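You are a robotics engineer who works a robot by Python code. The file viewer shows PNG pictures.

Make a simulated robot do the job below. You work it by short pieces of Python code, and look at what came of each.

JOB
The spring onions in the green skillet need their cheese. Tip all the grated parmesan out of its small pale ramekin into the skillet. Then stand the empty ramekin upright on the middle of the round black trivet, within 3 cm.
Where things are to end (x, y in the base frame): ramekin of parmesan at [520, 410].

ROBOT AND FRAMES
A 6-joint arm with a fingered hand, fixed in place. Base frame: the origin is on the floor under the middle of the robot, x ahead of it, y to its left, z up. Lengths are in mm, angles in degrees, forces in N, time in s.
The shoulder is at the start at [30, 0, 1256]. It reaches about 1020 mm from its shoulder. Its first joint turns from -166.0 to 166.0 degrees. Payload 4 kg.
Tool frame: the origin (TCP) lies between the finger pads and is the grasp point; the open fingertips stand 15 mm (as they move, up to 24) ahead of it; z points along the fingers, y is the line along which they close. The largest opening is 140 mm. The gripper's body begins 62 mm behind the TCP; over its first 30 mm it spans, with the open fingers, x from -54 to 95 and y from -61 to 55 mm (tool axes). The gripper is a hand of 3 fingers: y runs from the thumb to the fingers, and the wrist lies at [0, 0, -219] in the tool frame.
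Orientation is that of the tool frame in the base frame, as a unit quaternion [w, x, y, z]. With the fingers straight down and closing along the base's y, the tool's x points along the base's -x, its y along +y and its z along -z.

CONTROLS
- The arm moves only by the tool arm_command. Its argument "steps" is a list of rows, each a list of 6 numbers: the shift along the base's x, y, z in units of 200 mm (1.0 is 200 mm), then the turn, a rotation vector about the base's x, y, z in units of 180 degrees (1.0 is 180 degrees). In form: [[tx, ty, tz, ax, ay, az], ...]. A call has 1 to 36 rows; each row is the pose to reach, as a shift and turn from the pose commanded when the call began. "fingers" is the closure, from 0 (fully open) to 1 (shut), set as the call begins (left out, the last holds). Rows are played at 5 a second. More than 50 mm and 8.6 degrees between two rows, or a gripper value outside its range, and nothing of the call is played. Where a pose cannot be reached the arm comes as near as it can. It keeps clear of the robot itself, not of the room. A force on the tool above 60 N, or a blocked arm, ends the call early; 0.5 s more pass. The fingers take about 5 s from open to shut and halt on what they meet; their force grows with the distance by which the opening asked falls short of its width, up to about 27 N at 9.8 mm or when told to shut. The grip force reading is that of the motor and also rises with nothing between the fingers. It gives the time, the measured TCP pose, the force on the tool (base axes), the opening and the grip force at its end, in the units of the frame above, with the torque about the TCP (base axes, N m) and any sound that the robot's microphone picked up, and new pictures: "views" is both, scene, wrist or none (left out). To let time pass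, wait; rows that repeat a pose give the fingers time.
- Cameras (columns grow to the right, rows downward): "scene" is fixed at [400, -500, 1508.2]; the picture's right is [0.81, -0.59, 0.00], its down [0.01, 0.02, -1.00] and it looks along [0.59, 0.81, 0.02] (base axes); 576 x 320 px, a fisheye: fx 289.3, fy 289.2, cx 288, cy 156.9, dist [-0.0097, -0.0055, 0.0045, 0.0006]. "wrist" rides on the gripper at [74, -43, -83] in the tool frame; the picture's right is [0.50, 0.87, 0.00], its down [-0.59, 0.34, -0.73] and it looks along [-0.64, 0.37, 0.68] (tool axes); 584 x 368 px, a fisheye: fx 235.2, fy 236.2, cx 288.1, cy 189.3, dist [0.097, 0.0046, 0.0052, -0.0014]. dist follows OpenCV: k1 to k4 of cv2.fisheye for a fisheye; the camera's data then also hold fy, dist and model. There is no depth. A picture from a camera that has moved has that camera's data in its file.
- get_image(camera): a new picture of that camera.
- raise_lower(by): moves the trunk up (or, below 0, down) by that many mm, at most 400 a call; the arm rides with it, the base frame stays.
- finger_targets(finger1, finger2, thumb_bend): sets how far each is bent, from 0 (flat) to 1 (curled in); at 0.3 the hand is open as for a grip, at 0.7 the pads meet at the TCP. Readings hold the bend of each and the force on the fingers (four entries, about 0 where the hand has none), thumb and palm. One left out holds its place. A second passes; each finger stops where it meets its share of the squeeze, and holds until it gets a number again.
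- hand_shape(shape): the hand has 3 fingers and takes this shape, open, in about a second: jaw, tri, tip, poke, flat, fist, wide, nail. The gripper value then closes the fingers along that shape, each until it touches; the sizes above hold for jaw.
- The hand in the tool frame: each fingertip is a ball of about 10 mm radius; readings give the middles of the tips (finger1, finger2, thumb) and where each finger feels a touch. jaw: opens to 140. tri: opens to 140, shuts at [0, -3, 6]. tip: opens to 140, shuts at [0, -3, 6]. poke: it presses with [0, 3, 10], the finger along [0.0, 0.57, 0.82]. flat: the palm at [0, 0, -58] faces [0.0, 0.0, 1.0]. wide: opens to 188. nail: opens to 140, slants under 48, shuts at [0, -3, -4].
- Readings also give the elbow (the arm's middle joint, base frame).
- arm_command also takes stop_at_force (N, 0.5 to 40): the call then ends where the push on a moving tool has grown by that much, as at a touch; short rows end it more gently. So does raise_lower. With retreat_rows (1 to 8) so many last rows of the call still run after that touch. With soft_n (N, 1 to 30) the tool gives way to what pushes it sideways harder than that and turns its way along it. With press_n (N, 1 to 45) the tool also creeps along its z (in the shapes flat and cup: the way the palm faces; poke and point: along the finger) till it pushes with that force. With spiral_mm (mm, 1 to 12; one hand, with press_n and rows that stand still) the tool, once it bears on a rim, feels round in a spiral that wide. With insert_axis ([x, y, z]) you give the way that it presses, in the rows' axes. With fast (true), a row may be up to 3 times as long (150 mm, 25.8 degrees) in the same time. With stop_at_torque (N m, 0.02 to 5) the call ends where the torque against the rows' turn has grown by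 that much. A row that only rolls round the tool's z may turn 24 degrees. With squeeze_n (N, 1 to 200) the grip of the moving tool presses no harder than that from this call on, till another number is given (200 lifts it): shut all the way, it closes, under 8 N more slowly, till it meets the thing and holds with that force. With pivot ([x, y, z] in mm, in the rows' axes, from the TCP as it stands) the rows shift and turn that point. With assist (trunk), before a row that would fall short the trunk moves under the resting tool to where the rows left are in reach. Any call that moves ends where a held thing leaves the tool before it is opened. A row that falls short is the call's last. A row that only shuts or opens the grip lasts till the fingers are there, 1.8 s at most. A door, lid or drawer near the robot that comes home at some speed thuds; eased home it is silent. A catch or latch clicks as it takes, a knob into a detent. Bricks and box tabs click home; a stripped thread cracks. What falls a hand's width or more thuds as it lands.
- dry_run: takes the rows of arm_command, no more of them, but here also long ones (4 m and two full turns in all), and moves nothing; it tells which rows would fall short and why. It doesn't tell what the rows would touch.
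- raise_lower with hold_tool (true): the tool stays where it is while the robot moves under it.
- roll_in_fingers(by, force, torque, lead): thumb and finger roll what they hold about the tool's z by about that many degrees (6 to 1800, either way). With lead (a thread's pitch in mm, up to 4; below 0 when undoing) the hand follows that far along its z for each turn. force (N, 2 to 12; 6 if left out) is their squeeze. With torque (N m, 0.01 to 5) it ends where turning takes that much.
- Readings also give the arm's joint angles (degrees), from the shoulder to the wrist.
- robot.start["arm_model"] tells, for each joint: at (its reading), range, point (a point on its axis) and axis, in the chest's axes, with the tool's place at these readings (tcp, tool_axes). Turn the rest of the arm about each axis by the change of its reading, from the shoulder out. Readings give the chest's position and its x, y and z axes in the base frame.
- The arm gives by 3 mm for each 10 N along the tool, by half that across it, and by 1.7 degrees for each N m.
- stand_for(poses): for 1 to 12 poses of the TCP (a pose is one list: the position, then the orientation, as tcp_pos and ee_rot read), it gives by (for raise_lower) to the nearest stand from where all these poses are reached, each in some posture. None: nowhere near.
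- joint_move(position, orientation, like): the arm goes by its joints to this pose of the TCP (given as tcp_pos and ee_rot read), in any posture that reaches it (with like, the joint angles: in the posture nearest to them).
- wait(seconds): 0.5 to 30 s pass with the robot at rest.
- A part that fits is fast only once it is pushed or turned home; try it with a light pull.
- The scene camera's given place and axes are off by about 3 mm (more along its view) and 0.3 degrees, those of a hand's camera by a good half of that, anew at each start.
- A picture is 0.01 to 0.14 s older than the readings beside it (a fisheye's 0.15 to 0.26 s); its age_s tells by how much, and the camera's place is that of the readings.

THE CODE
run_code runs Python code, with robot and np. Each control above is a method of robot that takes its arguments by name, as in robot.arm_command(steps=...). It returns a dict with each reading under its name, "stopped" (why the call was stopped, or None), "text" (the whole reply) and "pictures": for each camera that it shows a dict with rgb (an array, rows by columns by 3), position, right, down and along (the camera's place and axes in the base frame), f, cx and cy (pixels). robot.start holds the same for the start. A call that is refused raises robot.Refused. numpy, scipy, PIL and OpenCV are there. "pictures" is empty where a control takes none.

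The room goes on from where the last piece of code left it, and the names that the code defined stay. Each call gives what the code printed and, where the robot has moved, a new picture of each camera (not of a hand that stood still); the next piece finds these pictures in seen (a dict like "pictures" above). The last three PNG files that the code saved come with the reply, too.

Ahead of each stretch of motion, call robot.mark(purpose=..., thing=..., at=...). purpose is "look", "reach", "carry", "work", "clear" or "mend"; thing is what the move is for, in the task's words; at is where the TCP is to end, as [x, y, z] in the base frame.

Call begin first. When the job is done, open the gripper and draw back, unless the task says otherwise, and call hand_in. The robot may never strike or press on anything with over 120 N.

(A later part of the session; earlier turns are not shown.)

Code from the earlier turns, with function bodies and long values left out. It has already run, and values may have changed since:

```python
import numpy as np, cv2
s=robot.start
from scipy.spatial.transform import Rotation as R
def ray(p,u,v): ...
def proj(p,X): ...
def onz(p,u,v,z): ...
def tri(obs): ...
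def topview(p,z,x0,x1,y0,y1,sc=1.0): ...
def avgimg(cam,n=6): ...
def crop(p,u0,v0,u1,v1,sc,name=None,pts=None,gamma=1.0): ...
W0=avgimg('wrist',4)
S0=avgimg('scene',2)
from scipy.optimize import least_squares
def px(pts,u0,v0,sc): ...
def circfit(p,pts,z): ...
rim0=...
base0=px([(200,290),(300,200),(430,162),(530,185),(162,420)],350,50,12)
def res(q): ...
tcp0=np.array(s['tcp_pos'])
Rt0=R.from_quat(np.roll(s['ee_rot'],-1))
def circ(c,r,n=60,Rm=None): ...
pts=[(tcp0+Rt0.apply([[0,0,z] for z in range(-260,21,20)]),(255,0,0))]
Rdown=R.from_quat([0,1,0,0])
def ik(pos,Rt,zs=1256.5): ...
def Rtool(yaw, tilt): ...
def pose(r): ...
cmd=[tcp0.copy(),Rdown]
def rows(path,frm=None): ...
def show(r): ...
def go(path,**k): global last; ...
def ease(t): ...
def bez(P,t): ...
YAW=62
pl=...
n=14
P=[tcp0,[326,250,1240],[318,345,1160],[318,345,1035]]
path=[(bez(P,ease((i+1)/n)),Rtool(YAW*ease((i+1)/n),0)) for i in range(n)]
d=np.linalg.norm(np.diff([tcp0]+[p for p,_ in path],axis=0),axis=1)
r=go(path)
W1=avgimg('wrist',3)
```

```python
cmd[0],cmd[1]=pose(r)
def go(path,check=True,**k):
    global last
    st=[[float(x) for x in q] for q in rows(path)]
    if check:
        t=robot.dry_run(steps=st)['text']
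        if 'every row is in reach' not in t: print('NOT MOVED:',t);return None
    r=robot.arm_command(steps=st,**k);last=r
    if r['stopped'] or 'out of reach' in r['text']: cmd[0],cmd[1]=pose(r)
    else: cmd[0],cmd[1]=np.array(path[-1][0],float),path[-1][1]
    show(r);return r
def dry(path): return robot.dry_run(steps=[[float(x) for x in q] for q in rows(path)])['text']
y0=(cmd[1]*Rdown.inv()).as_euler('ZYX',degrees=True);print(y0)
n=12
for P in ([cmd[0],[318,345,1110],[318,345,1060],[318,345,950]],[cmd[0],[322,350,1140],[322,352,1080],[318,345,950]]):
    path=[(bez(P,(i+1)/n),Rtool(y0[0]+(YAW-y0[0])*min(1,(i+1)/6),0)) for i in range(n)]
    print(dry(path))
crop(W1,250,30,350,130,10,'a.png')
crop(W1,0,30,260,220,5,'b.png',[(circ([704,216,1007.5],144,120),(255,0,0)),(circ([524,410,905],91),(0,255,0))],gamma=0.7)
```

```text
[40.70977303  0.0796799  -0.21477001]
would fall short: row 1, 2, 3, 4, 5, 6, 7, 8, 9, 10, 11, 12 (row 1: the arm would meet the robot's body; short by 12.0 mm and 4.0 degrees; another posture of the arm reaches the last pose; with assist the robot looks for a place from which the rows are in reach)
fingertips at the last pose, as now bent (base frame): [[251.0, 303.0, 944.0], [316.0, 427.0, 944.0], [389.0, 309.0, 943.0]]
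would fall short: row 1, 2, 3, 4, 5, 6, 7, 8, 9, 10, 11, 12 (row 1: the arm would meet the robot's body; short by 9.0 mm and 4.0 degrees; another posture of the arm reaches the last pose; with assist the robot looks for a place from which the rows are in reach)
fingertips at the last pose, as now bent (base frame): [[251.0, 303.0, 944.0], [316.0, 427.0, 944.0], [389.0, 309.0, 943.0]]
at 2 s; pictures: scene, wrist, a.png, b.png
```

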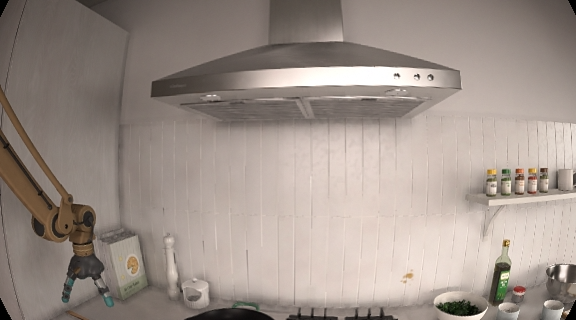

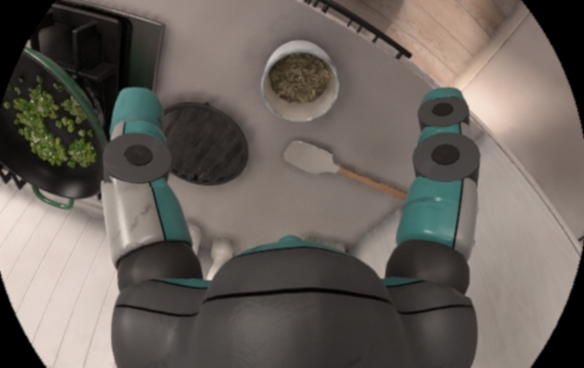

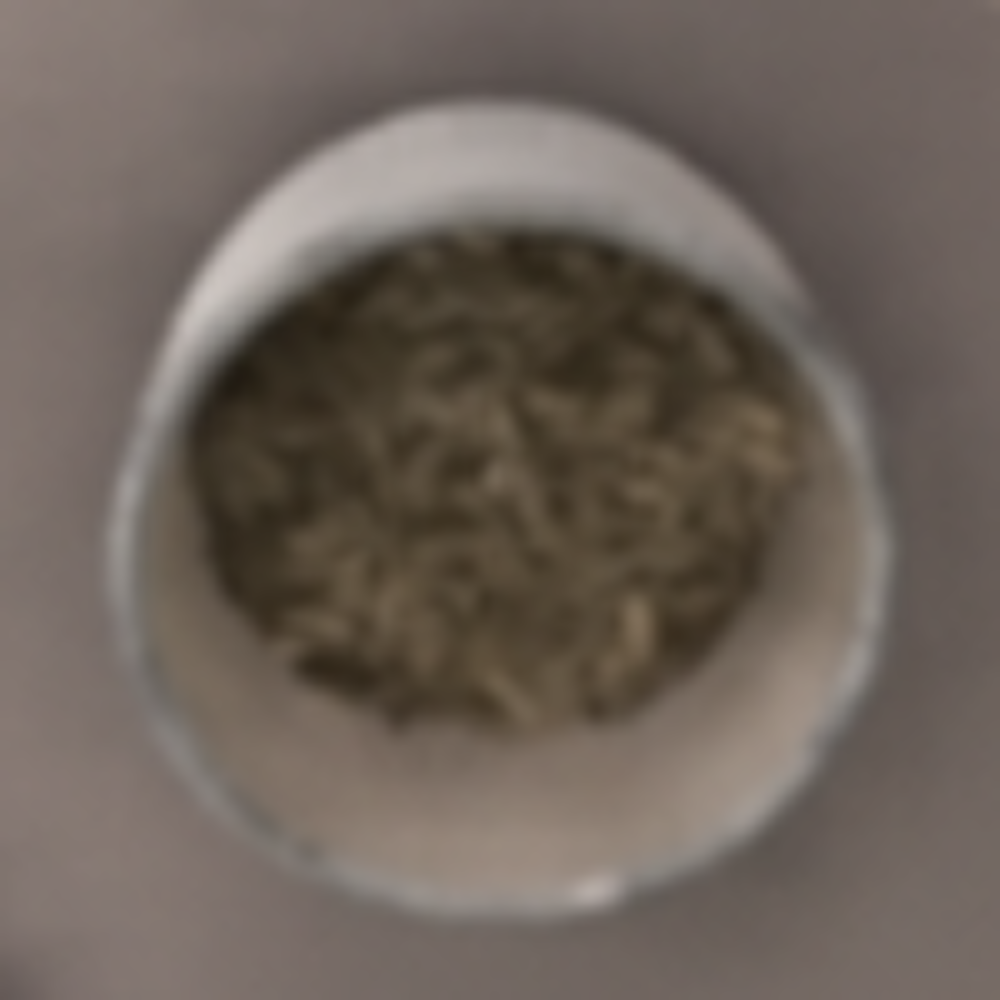

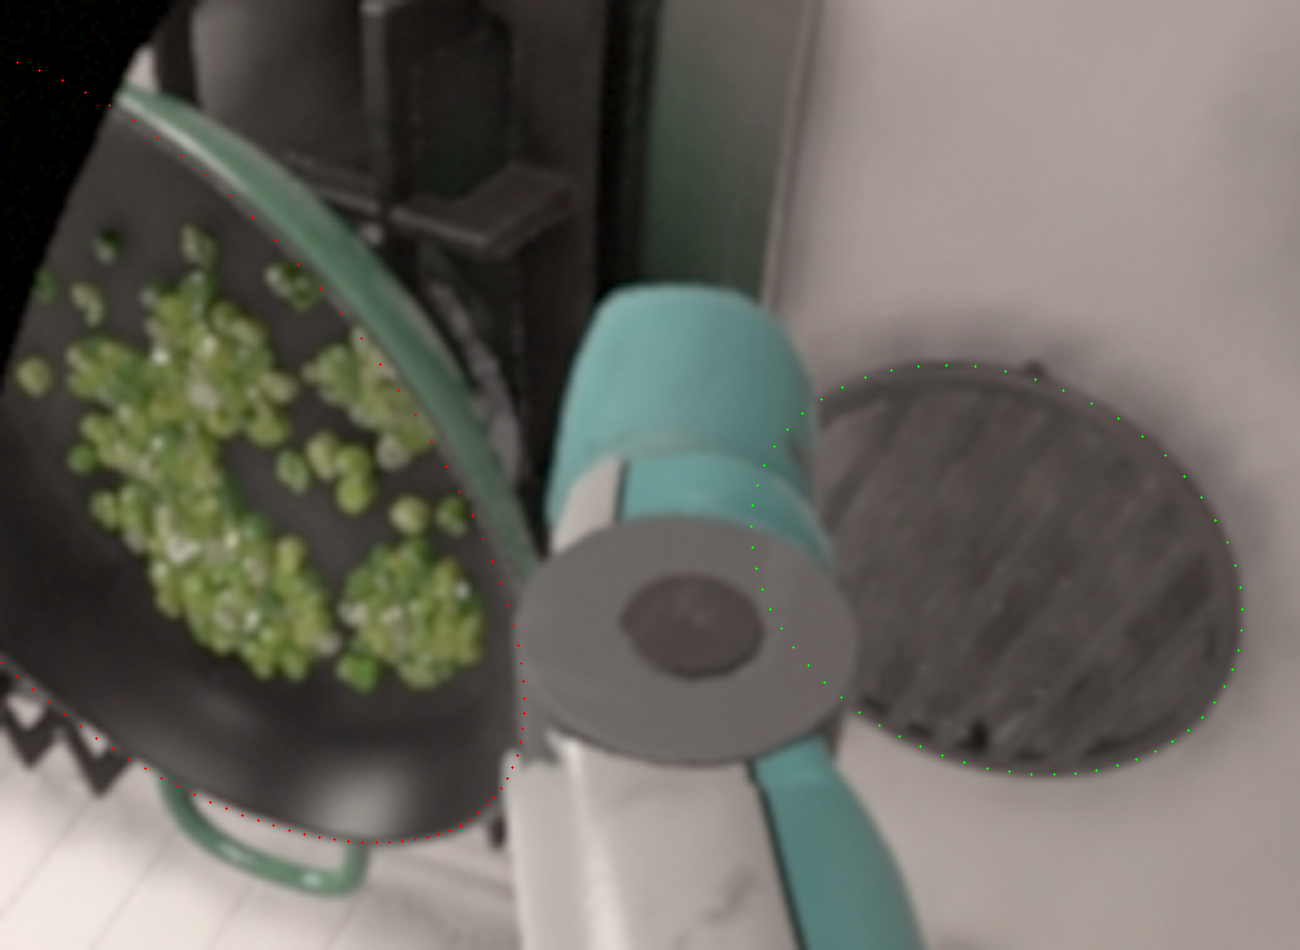

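```python
rim1=px([(108,550),(135,690),(215,815),(340,893),(500,922),(650,890),(780,800),(865,680),(892,550),(860,400),(770,290),(650,220),(500,195),(350,225),(230,310),(145,420)],250,30,10)
base1=px([(200,270),(290,170),(400,110),(500,97),(600,112),(700,170)],250,30,10)
def fitc(obs,q0):
    def res(q):
        o=[]
        for p,pts in obs:
            for u,v in pts:o.append(np.linalg.norm(onz(p,u,v,q[3])[:2]-q[:2])-q[2])
        return o
    r=least_squares(res,q0);return r.x.round(1),np.abs(r.fun).max().round(1)
print('rim',fitc([(W0,rim0),(W1,rim1)],[318,345,47,960]))
print('base',fitc([(W0,base0),(W1,base1)],[318,345,45,900]))
print('hob corner',tri([(W0,*px([(710,18)],180,100,6)[0]),(W1,*px([(494,72)],0,0,3)[0])]))
print('trivet foot',tri([(W0,*px([(966,180)],180,100,6)[0]),(W1,*px([(1035,366)],0,30,5)[0])]))
print('onion',tri([(W0,*px([(630,490)],180,100,6)[0]),(W1,*px([(452,515)],0,30,5)[0])]),tri([(W0,*px([(572,645)],180,100,6)[0]),(W1,*px([(357,670)],0,30,5)[0])]))
c=cmd[0]
for d,yw in (([0,0,-10],y0[0]),([0,0,0],50),([0,0,0],30),([10,10,0],y0[0]),([10,10,-10],y0[0]),([0,0,10],y0[0]),([0,0,-20],20),([0,20,0],y0[0]),([20,-20,-20],y0[0])):
    print(d,yw,dry([(c+d,Rtool(yw,0))]).split('\n')[0])
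def q(Rm): return [float(x) for x in np.roll(Rm.as_quat(),1)]
print(robot.stand_for(poses=[[318,345,z]+q(Rtool(YAW,0)) for z in(1100,1050,1000,950)]))
```

```text
rim (array([316.4, 342.4,  46.7, 962.2]), np.float64(2.2))
base (array([315.6, 340.5,  43.6, 907.2]), np.float64(1.1))
hob corner (array([457.76528495, 212.00443919, 901.88805896]), [array([ 0.2, -0.4]), array([-0.6,  0.3])])
trivet foot (array([464.8708467 , 340.19354235, 900.18113933]), [array([ 0.3, -0.5]), array([-0.8,  0.5])])
onion (array([637.57438551, 280.12669184, 962.32142135]), [array([ 0. , -0.2]), array([-0.2,  0.2])]) (array([744.54452172, 307.87768931, 962.27121887]), [array([-0.1, -0.2]), array([-0.2,  0.4])])
[0, 0, -10] 40.70977303185981 would fall short: row 1 (row 1: the arm would meet the robot's body; short by 9.0 mm and 0.0 degrees; the last pose is in reach with the trunk moved by -50.0 mm; with assist the robot looks for a place from which the rows are in reach)
[0, 0, 0] 50 every row is in reach
[0, 0, 0] 30 every row is in reach
[10, 10, 0] 40.70977303185981 would fall short: row 1 (row 1: the arm would meet the robot's body; short by 13.0 mm and 0.0 degrees; the last pose is in reach with the trunk moved by -50.0 mm; with assist the robot looks for a place from which the rows are in reach)
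[10, 10, -10] 40.70977303185981 would fall short: row 1 (row 1: the arm would meet the robot's body; short by 16.0 mm and 0.0 degrees; the last pose is in reach with the trunk moved by -50.0 mm; with assist the robot looks for a place from which the rows are in reach)
[0, 0, 10] 40.70977303185981 every row is in reach
[0, 0, -20] 20 would fall short: row 1 (row 1: the arm would meet the robot's body; short by 18.0 mm and 19.0 degrees; the last pose is in reach with the trunk moved by -50.0 mm; with assist the robot looks for a place from which the rows are in reach)
[0, 20, 0] 40.70977303185981 would fall short: row 1 (row 1: the arm would meet the robot's body; short by 20.0 mm and 0.0 degrees; the last pose is in reach with the trunk moved by -50.0 mm; with assist the robot looks for a place from which the rows are in reach)
[20, -20, -20] 40.70977303185981 every row is in reach
{'stopped': None, 'text': 'by: 0.0', 'by': 0.0, 'pictures': {}}
at 2 s; pictures: scene, wrist
```

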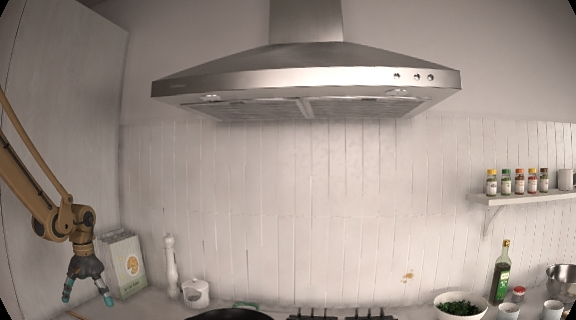

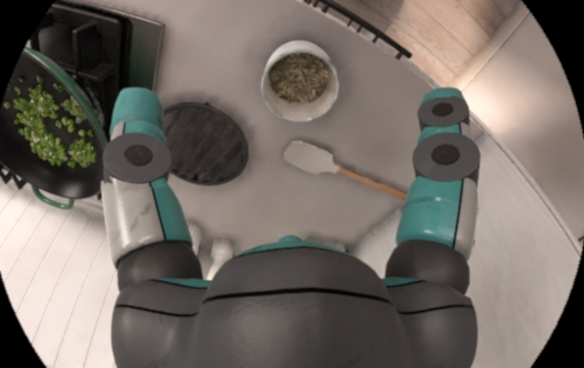

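```python
import time,re
t0=time.time()
def line(a,b,n): return [np.array(a,float)+(np.array(b,float)-a)*(i+1)/n for i in range(n)]
Ry=Rtool(y0[0],0)
for z in(1120,1090,1060,1030,1000,960):
    pts=line(c,[345,285,c[2]-20],2)+line([345,285,c[2]-20],[345,285,z],5)+line([345,285,z],[316,342,z],8)+line([316,342,z],[316,342,950],8)
    print(z,dry([(p,Ry) for p in pts]).split('\n')[0])
for z in(1160,1200,1240):
    pts=line(c,[c[0],c[1],z],3)+line([c[0],c[1],z],[316,342,z],4)+line([316,342,z],[316,342,z-200],20)
    print(z,dry([(p,Ry) for p in pts]).split('\n')[0])
print(time.time()-t0)
```

```text
1120 every row is in reach
1090 every row is in reach
1060 every row is in reach
1030 every row is in reach
1000 every row is in reach
960 would fall short: row 7, 8, 9, 10, 11 (row 7: joint 3 at its end (1 is at the shoulder); short by 16.0 mm and 0.0 degrees; the last pose is in reach with the trunk moved by -50.0 mm; with assist the robot looks for a place from which the rows are in reach)
1160 would fall short: row 5, 6, 7, 8, 9, 10, 11, 12, 13, 14, 15, 16, 17, 18, 19, 20, 21, 22, 23, 24, 25, 26, 27 (row 5: the arm would meet the robot's body; short by 7.0 mm and 0.0 degrees; another posture of the arm reaches the last pose; with assist the robot looks for a place from which the rows are in reach)
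1200 would fall short: row 9, 10, 11, 12, 13, 14, 15, 16, 17, 18, 19, 20, 21, 22, 23, 24, 25, 26, 27 (row 9: the arm would meet the robot's body; short by 12.0 mm and 0.0 degrees; another posture of the arm reaches the last pose; with assist the robot looks for a place from which the rows are in reach)
1240 would fall short: row 13, 14, 15, 16, 17, 18, 19, 20, 21, 22, 23, 24, 25, 26, 27 (row 13: the arm would meet the robot's body; short by 11.0 mm and 0.0 degrees; another posture of the arm reaches the last pose; with assist the robot looks for a place from which the rows are in reach)
1.763993501663208
at 2 s; pictures: scene, wrist
```

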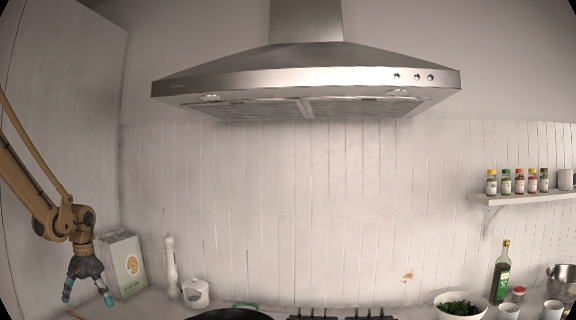

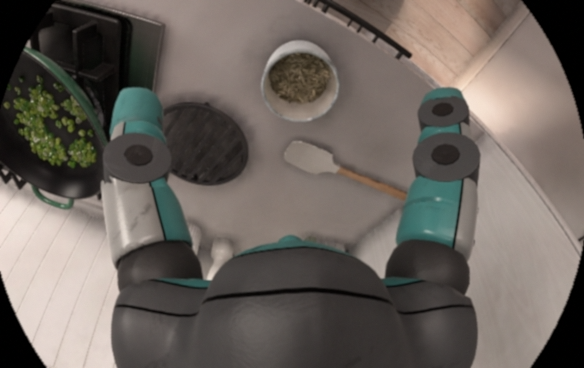

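```python
n=9
for k in (8,12,16,22,30,40):
    P=[c,c+[k,-k*.8,-40],[316,342,1085],[316,342,1010]]
    path=[(bez(P,ease((i+1)/n)),Rtool(y0[0]+(YAW-y0[0])*ease((i+1)/n),0)) for i in range(n)]
    fine=[(bez(P,(i+1)/36),Rtool(y0[0]+(YAW-y0[0])*(i+1)/36,0)) for i in range(36)]
    t1,t2=dry(path).split('\n')[0],dry(fine).split('\n')[0]
    print(k,t1[:90],'|',t2[:90])
    if 'every row' in t1 and 'every row' in t2:
        robot.mark(purpose="reach",thing="ramekin of parmesan",at=[316,342,952])
        r=go(path)
        W2=avgimg('wrist',3)
        crop(W2,150,30,430,250,5,'a.png',[(circ([316.4,342.4,962.2],46.7),(255,0,0)),(circ([315.6,340.5,907.2],43.6),(0,255,0))])
        break
```

```text
8 would fall short: row 2, 3, 4, 5, 6, 7, 8, 9 (row 2: the arm would meet the robot's body;  | would fall short: row 3, 4, 5, 6, 7, 8, 9, 10, 11, 12, 13, 14, 15, 16, 17, 18, 19, 20, 21,
12 would fall short: row 2, 3, 4, 5, 6, 7, 8, 9 (row 2: the arm would meet the robot's body;  | would fall short: row 3, 4, 5, 6, 7, 8, 9, 10, 11, 12, 13, 14, 15, 16, 17, 18, 19, 20, 21,
16 would fall short: row 2, 3, 4, 5, 6, 7, 8, 9 (row 2: the arm would meet the robot's body;  | would fall short: row 3, 4, 5, 6, 7, 8, 9, 10, 11, 12, 13, 14, 15, 16, 17, 18, 19, 20, 21,
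22 every row is in reach | every row is in reach
{'stopped': None, 'time': 4.6, 'tcp_pos': [318.7, 345.2, 1008.4], 'ee_rot': [0.002, -0.514, 0.858, 0.004], 'force': [-0.2, -0.8, 0.5], 'torque': [0.02, -0.01, 0.01], 'finger_gap': 139.8, 'finger_force': 0.1, 'bend': [0.3, 0.3, 0.3], 'finger forces': [0.0, 0.1, 0.0, 0.1, 0.0, 0.1], 'fingertips': [[70.0, 40.7, 6.3], [-70.0, 40.0, 7.0], [-0.6, -79.8, 5.7]], 'joint angles': [-49.9, 38.5, 0.0, 158.8, 0.4, 89.7, -102.0], 'chest position': [-0.7, -0.1, 1256.5]}
["joints allow a turn about the tool's z of: [270.0, -70.0]"]
at 5 s; pictures: scene, wrist, a.png
```

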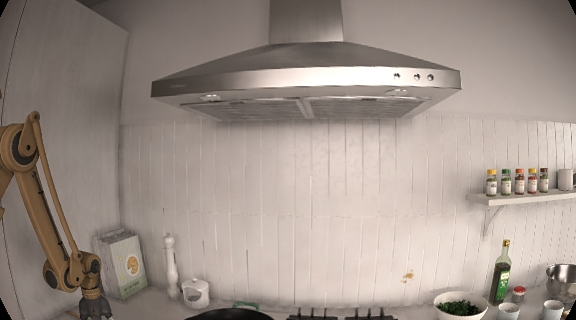

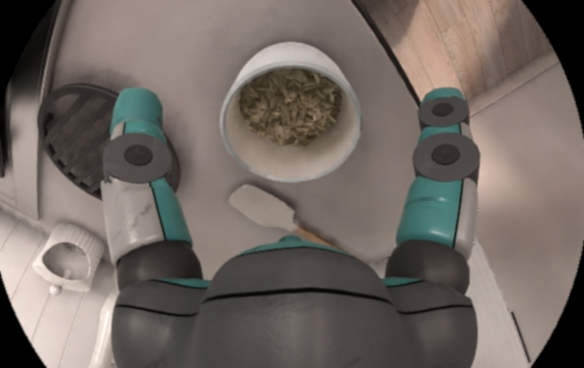

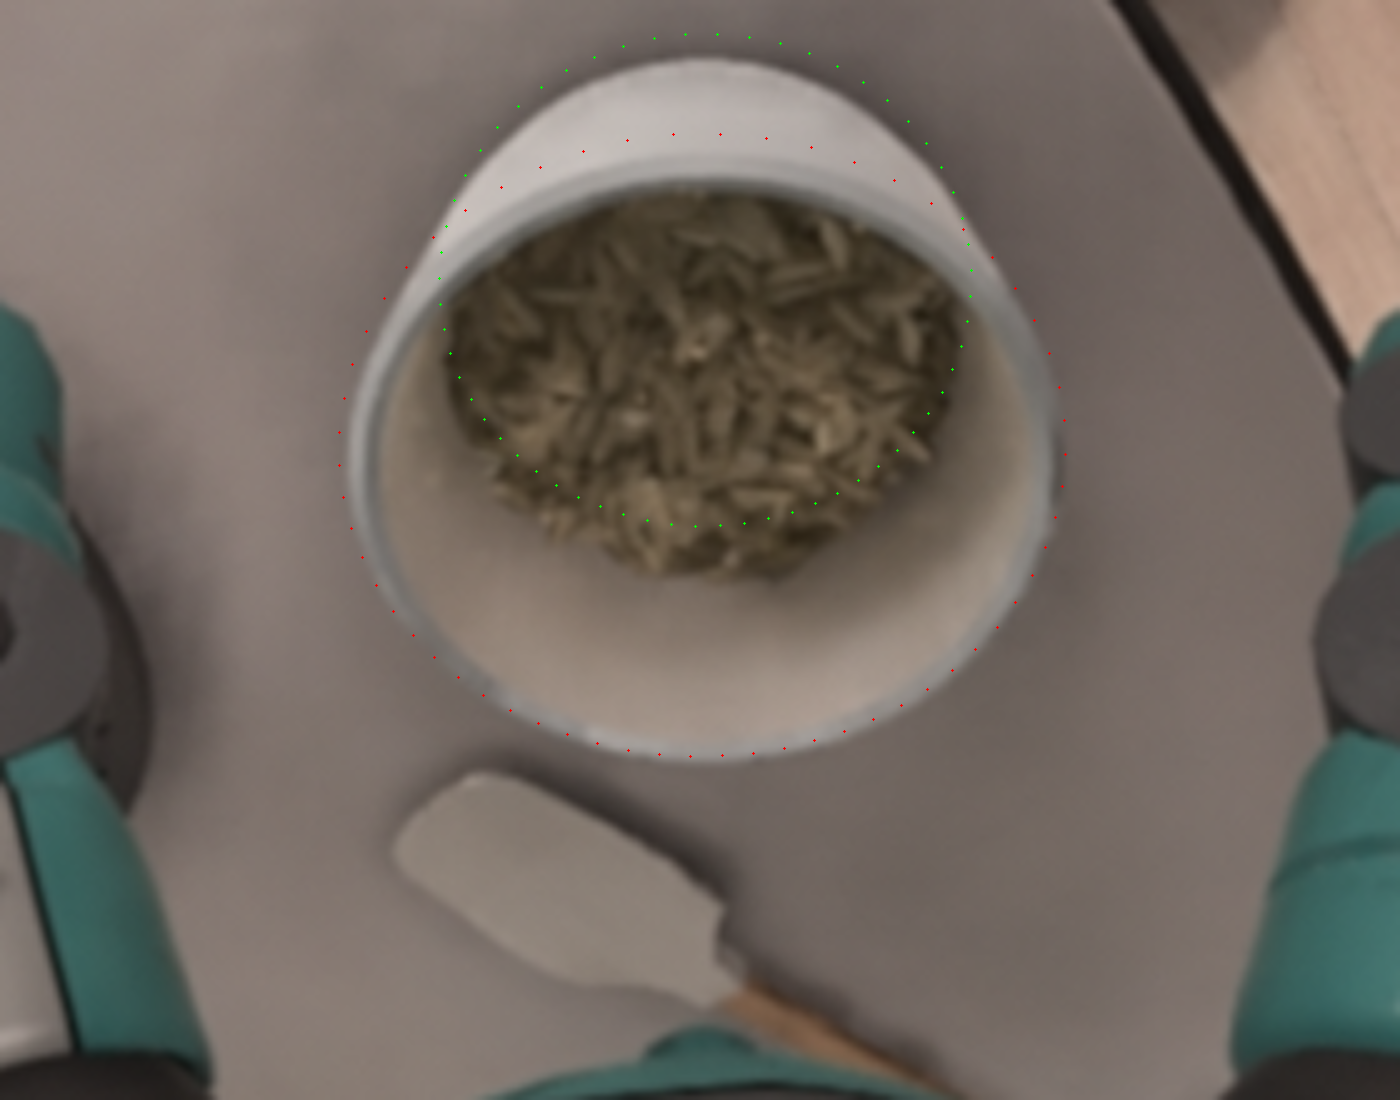

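```python
rim2=px([(350,460),(365,550),(420,645),(520,715),(620,752),(710,763),(820,745),(920,698),(1000,620),(1045,530),(1057,440),(1040,360),(940,240),(820,175),(700,158),(580,178),(470,240),(372,360)],150,30,5)
base2=px([(520,130),(600,80),(700,57),(800,75),(880,122)],150,30,5)
print('rim',fitc([(W0,rim0),(W1,rim1),(W2,rim2)],[318,345,47,960]),fitc([(W1,rim1),(W2,rim2)],[318,345,47,960]))
print('base',fitc([(W0,base0),(W1,base1),(W2,base2)],[318,345,45,900]))
for z in (958,960,962,964):print(z,circfit(W2,rim2,z))
g=robot.get_image(camera='wrist');print(g.keys(),g['text'],W2['position'])
print('spatula tip',tri([(W1,*px([(852,464)],0,0,3)[0]),(W2,*px([(393,850)],150,30,5)[0])]))
```

```text
rim (array([316.3, 343.4,  46.5, 961.7]), np.float64(2.6)) (array([315.7, 342.9,  45.8, 963.2]), np.float64(1.7))
base (array([315.7, 343.4,  43.8, 902. ]), np.float64(2.0))
958 (array([316. , 347.1,  47.3]), np.float64(0.6))
960 (array([316.1, 345.8,  46.6]), np.float64(0.6))
962 (array([316.2, 344.5,  45.9]), np.float64(0.6))
964 (array([316.2, 343.1,  45.2]), np.float64(0.6))
dict_keys(['stopped', 'text', 'taken', 'pictures']) taken [ 320.7  258.2 1090.4]
spatula tip (array([379.0730492 , 457.71821321, 926.08422056]), [array([-0.7,  0.1]), array([1. , 0.2])])
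at 5 s; pictures: none, as the robot has not moved
```

```python
cmd[0]=np.array([318.5,345.0,1008.6])
robot.mark(purpose="reach",thing="ramekin of parmesan",at=[316,344,952])
a=cmd[0].copy();G=np.array([316.1,344,952.]);n=6
r=go([(a+(G-a)*ease((i+1)/n),Rtool(YAW,0)) for i in range(n)],fingers=0.2)
W3=avgimg('wrist',2)
crop(W3,80,30,500,300,4,'a.png',[(circ([316.1,344,962.5],45.8),(255,0,0))])
```

```text
{'stopped': None, 'time': 6.3, 'tcp_pos': [316.8, 344.1, 953.1], 'ee_rot': [-0.002, -0.514, 0.858, 0.003], 'force': [-0.2, 0.6, -0.2], 'torque': [-0.01, 0.01, 0.03], 'finger_gap': 111.5, 'finger_force': 0.0, 'bend': [0.38, 0.38, 0.38], 'finger forces': [0.0, 0.1, 0.0, 0.0, 0.0, 0.1], 'fingertips': [[57.0, 32.6, 5.6], [-57.1, 32.3, 5.5], [0.4, -66.1, 6.6]], 'joint angles': [-50.0, 47.9, 0.0, 166.7, 0.3, 90.2, -101.9], 'chest position': [-0.6, 0.1, 1256.5]}
["joints allow a turn about the tool's z of: [270.0, -70.0]"]
at 6 s; pictures: scene, wrist, a.png
```

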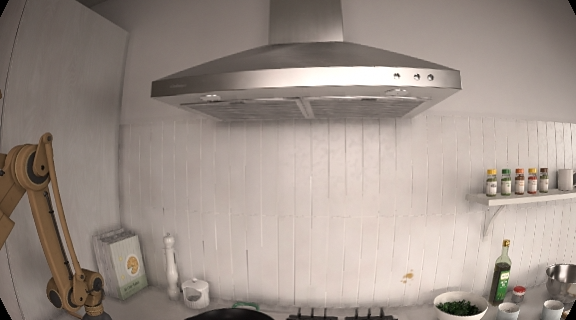

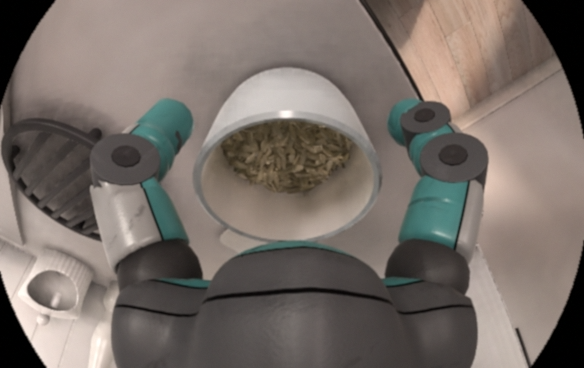

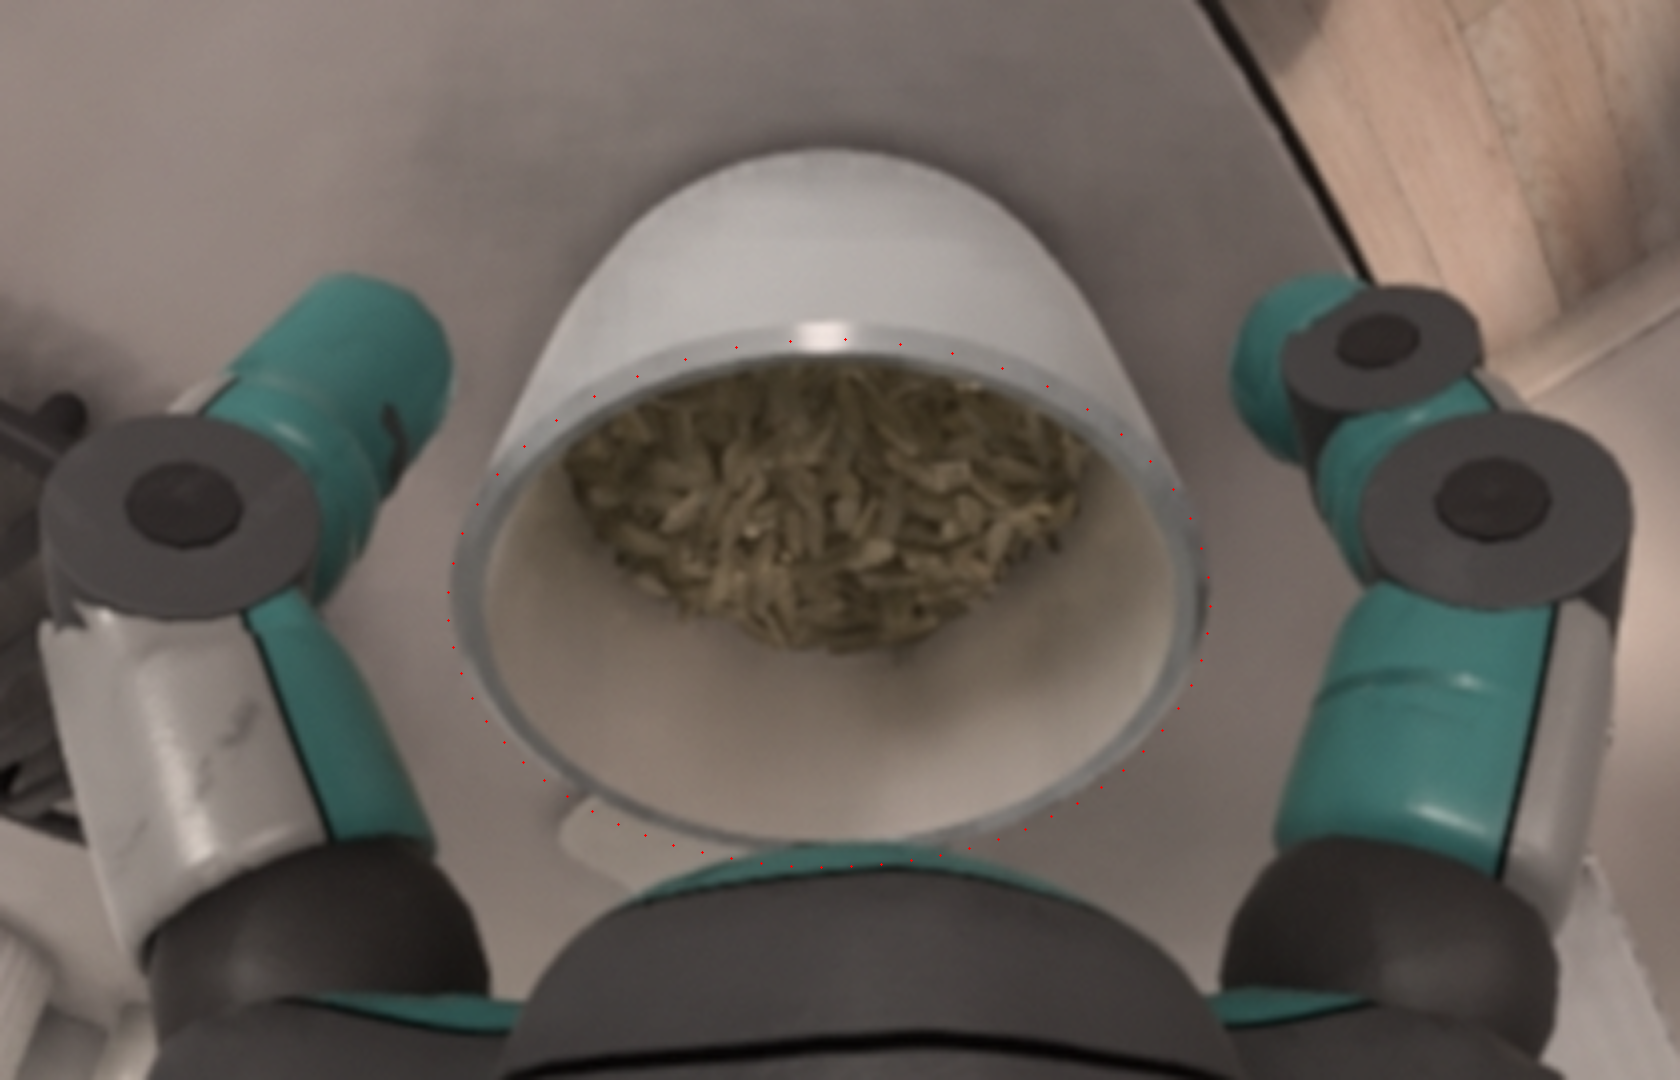

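```python
robot.mark(purpose="reach",thing="ramekin of parmesan",at=[316,344,944])
r=robot.raise_lower(by=-9);show(r)
cmd[0]=cmd[0]+[0,0,-9]
r=go([(cmd[0],cmd[1])],check=False,fingers=1.0,squeeze_n=18)
W4=avgimg('wrist',2)
crop(W4,80,30,500,300,4,'a.png',[(circ([316.1,344,960.5],45.8),(255,0,0))])
```

```text
{'stopped': None, 'time': 7.0, 'tcp_pos': [316.7, 343.3, 945.4], 'ee_rot': [-0.002, -0.514, 0.858, 0.003], 'force': [-0.2, -0.8, -0.8], 'torque': [0.0, -0.01, -0.01], 'finger_gap': 111.6, 'finger_force': 0.0, 'bend': [0.38, 0.38, 0.38], 'finger forces': [0.0, 0.0, 0.0, 0.0, 0.0, 0.1], 'fingertips': [[57.0, 32.6, 5.6], [-57.1, 32.3, 5.5], [0.4, -66.1, 6.6]], 'joint angles': [-50.0, 47.9, 0.0, 166.7, 0.3, 90.2, -101.9], 'chest position': [0.3, -0.1, 1246.3]}
[]
{'stopped': None, 'time': 9.7, 'tcp_pos': [316.4, 342.9, 945.4], 'ee_rot': [-0.002, -0.514, 0.858, 0.003], 'force': [0.3, -0.3, -0.4], 'torque': [0.02, -0.02, 0.0], 'finger_gap': 84.6, 'finger_force': 18.0, 'bend': [0.48, 0.44, 0.46], 'finger forces': [14.3, 15.3, 0.0, 0.0, 16.0, 0.0], 'fingertips': [[42.5, 25.1, 5.1], [-47.9, 27.6, 4.9], [-0.8, -52.5, 5.3]], 'joint angles': [-50.0, 47.9, 0.0, 166.7, 0.3, 90.2, -101.9], 'chest position': [0.5, 0.1, 1246.3]}
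['mean force: [-0.04, 0.01, -0.01]', 'touch: [[37.0, 20.9, 5.1], [-43.2, 23.1, 4.7], [-0.2, -45.4, 5.7]]', "joints allow a turn about the tool's z of: [270.0, -70.0]"]
at 10 s; pictures: scene, wrist, a.png
```

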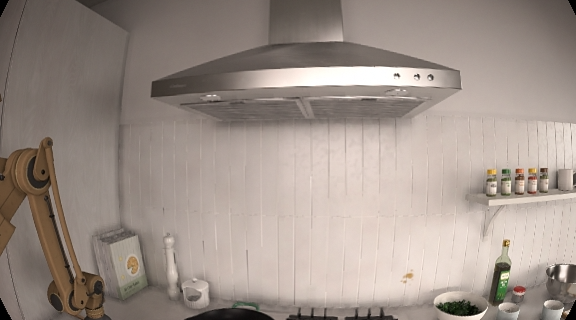

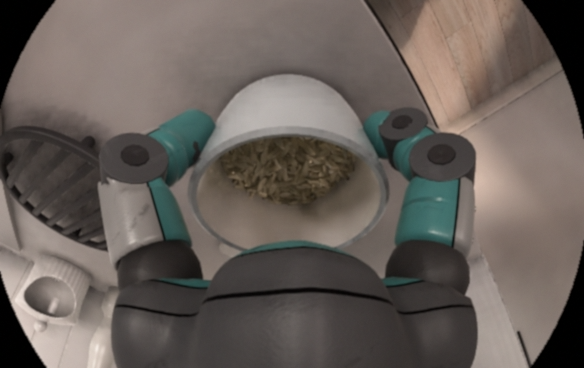

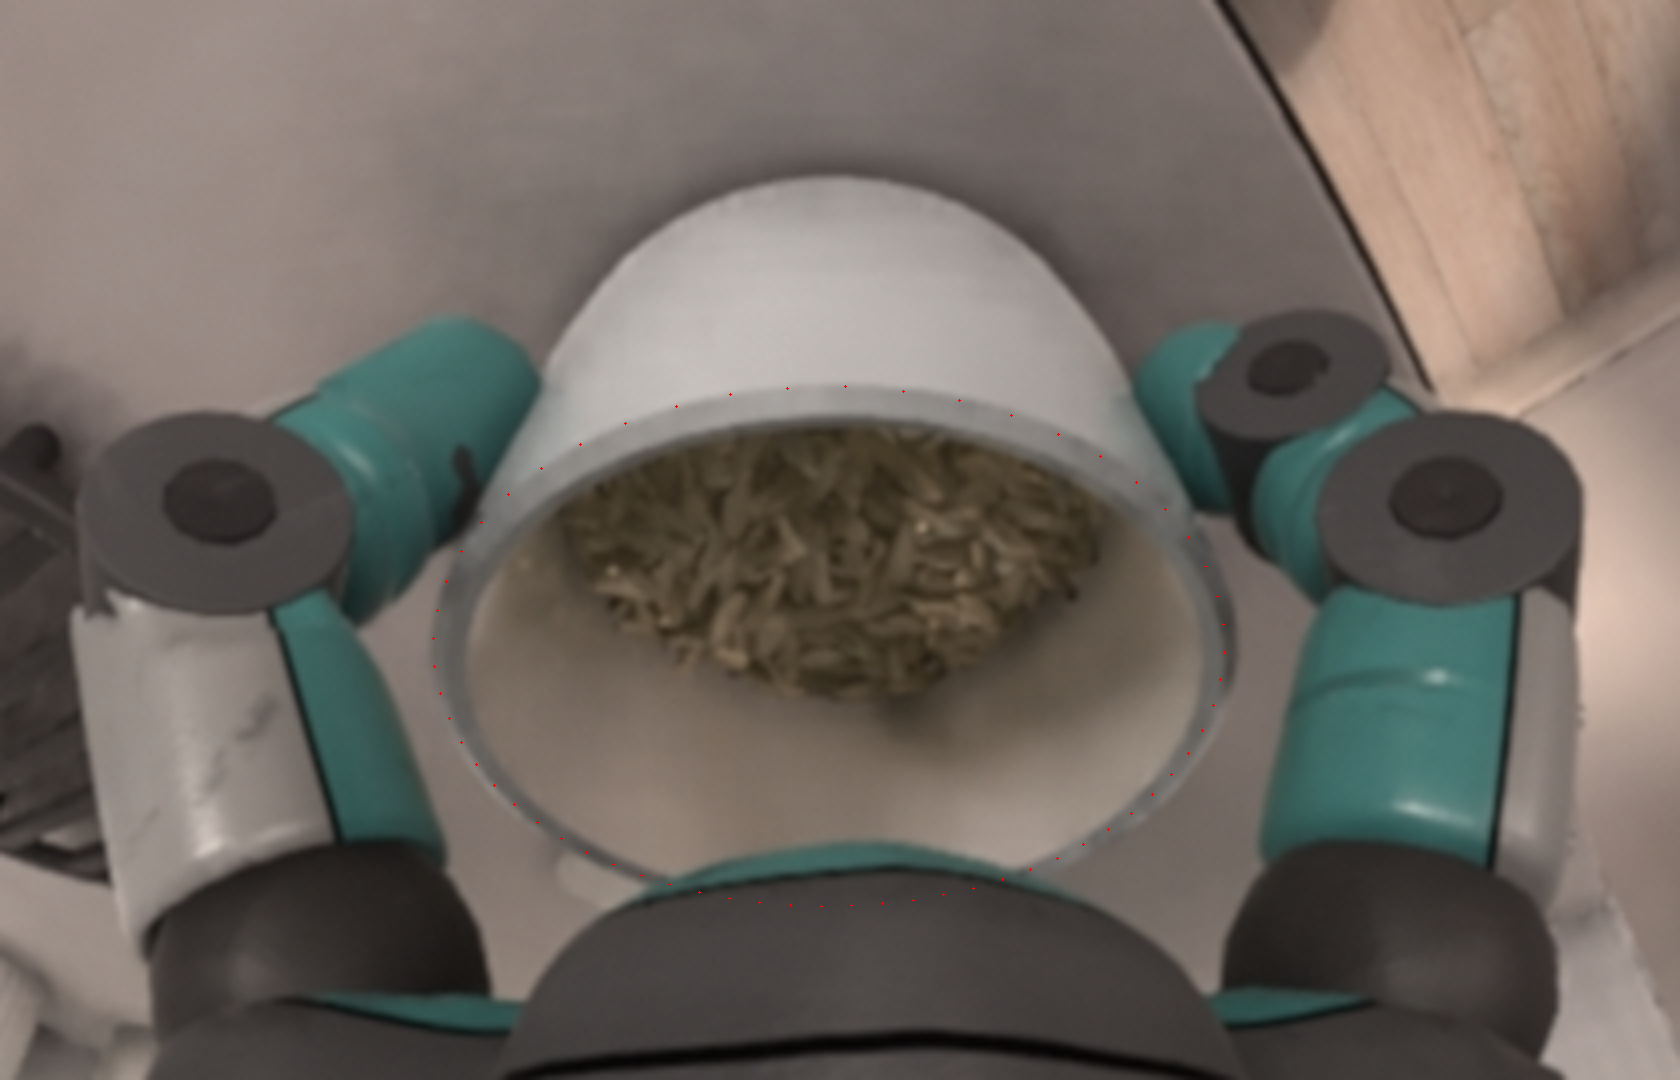

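```python
cmd[0]=np.array([316.2,343.2,944.5])
SK=np.array([703.,216.]);u=np.array([np.cos(np.radians(90+YAW)),np.sin(np.radians(90+YAW))])
LIP=np.array([-3.5,45,-15.5])
Pl=[];Rl=[]
for rr,z in((46,45),(46,15),(46,-15.5),(55,-62),(51,-80),(43,-95),(33,-110),(32,-130),(32,-148),(38,-155),(32,-180)):
    P=circ([0,0,z],rr,36);Pl+=list(P);Rl+=[0]*len(P)
for az in(30,150,270):
    for rr,z,q_ in((68,-25,17),(60,-2,15),(55,-50,15)):Pl.append([rr*np.cos(np.radians(az)),rr*np.sin(np.radians(az)),z]);Rl.append(q_)
Pl+= [[82,-48,-90],[0,0,-219]];Rl+=[25,55]
Pl=np.array(Pl);Rl=np.array(Rl+[48,70])
obs=[circ([*SK,1008],146,180),circ([*SK,985],132,120)]+[circ([*SK,972],rr,60) for rr in range(10,125,12)]
obs.append(np.array(line([603,324,1008],[592,336,1008],4)));obs.append(np.array(line([600,115,1015],[500,28,1045],15)))
obs=np.vstack(obs)
from scipy.spatial import cKDTree
T=cKDTree(obs)
def clear(p,Rm):
    P=np.array(p)+Rm.apply(Pl);w=P[-1];e=np.array([w[0]-30,w[1],0]);e/=np.linalg.norm(e)
    P=np.vstack([P,w-50*e,w-100*e])
    d=T.query(P)[0]-Rl
    onhob=(P[:,0]-P[:,1])>235
    d2=P[:,2]-Rl-np.where(onhob,958,900)
    return min(d.min(),d2.min())
def pourpose(phi,sft,h):
    Rm=Rtool(YAW,phi);L=np.array([*(SK+u*sft),h]);return L-Rm.apply(LIP),Rm
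for phi in(30,45,60,75,90,100,110,120,130,140,150):
    o=[]
    for sft in(-25,-10,5,20,35):
        h=990
        while clear(*pourpose(phi,sft,h))<20:h+=2
        o.append(h)
    print(phi,o)
```

```text
30 [1046, 1046, 1046, 1046, 1046]
45 [1036, 1036, 1036, 1036, 1036]
60 [1024, 1024, 1024, 1024, 1024]
75 [1010, 1010, 1008, 1010, 1010]
90 [1032, 1022, 1022, 1016, 1016]
100 [1066, 1054, 1046, 1042, 1036]
110 [1102, 1092, 1072, 1068, 1056]
120 [1142, 1134, 1120, 1092, 1088]
130 [1180, 1174, 1166, 1152, 1118]
140 [1210, 1210, 1206, 1200, 1188]
150 [1238, 1236, 1238, 1236, 1232]
at 10 s; pictures: none, as the robot has not moved
```

```python
from scipy.interpolate import PchipInterpolator as PC
kp=[55,75,90,100,110,120,130,140,150]
fs=PC(kp,[-22,-20,-15,-10,0,12,25,35,40]);fh=PC(kp,[1052,1036,1034,1056,1082,1112,1150,1192,1232])
def PP(phi): return pourpose(phi,float(fs(phi)),float(fh(phi)))
pe,_=PP(55);a=cmd[0].copy();print(pe)
n=22
P=[a,a+[0,0,130],a+[20,-10,175],[560,275,1120],[690,225,1100],pe]
def tl(t): return 55*ease(np.clip((t-.52)/.48,0,1))
carry=[(bez(P,ease((i+1)/n)),Rtool(YAW,tl((i+1)/n))) for i in range(n)]
print(np.linalg.norm(np.diff([a]+[p for p,_ in carry],axis=0),axis=1).round())
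print(np.diff([tl(i/n) for i in range(n+1)]).round(1))
print([round(clear(*x)) for x in carry])
pour=[PP(f) for f in np.linspace(62,145,14)];print([round(clear(*x)) for x in pour])
t=dry(carry+pour);print(t)
if 'every row' in t and min(clear(*x) for x in carry[3:])>18:
    robot.mark(purpose="carry",thing="ramekin of parmesan",at=[float(x) for x in pe.round()])
    r=go(carry)
    W5=avgimg('wrist',2);S5=avgimg('scene',2)
    crop(W5,0,0,584,368,3,'a.png',[(circ([*SK,1007.5],144,120),(255,0,0))])
    crop(S5,80,200,340,320,6,'b.png',[(circ([*SK,1007.5],144,120),(255,0,0))])
```

```text
[ 754.78206264  184.50299372 1079.97140723]
[ 4. 11. 16. 20. 22. 23. 24. 28. 32. 38. 43. 46. 47. 45. 41. 36. 30. 23.
 17. 12.  7.  2.]
[0.  0.  0.  0.  0.  0.  0.  0.  0.  0.  0.  0.4 2.8 4.9 6.4 7.4 7.8 7.6
 6.9 5.6 3.8 1.4]
[3, 14, 30, 50, 71, 92, 112, 128, 130, 106, 73, 54, 53, 45, 60, 66, 59, 53, 49, 46, 45, 45]
[43, 44, 47, 52, 34, 23, 22, 22, 22, 22, 23, 24, 24, 23]
every row is in reach
fingertips at the last pose, as now bent (base frame): [[643.0, 195.0, 1241.0], [688.0, 274.0, 1239.0], [608.0, 263.0, 1285.0]]
{'stopped': None, 'time': 14.6, 'tcp_pos': [753.8, 184.9, 1081.4], 'ee_rot': [0.235, -0.459, 0.761, -0.394], 'force': [0.2, -0.2, -3.1], 'torque': [-0.01, 0.04, 0.01], 'finger_gap': 84.4, 'finger_force': 18.0, 'bend': [0.48, 0.44, 0.46], 'finger forces': [15.3, 15.7, 0.0, 0.1, 15.8, 0.1], 'fingertips': [[42.5, 25.1, 5.1], [-49.0, 28.0, 4.4], [-0.8, -52.5, 5.3]], 'joint angles': [-25.4, 55.1, 0.0, 137.3, -48.6, 61.1, -113.5], 'chest position': [0.3, 0.6, 1246.7]}
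['touch: [[37.4, 21.1, 5.0], [-43.0, 23.3, 5.0], [-0.4, -45.5, 4.9]]', "joints allow a turn about the tool's z of: [280.0, -60.0]"]
at 15 s; pictures: scene, wrist, a.png, b.png
```

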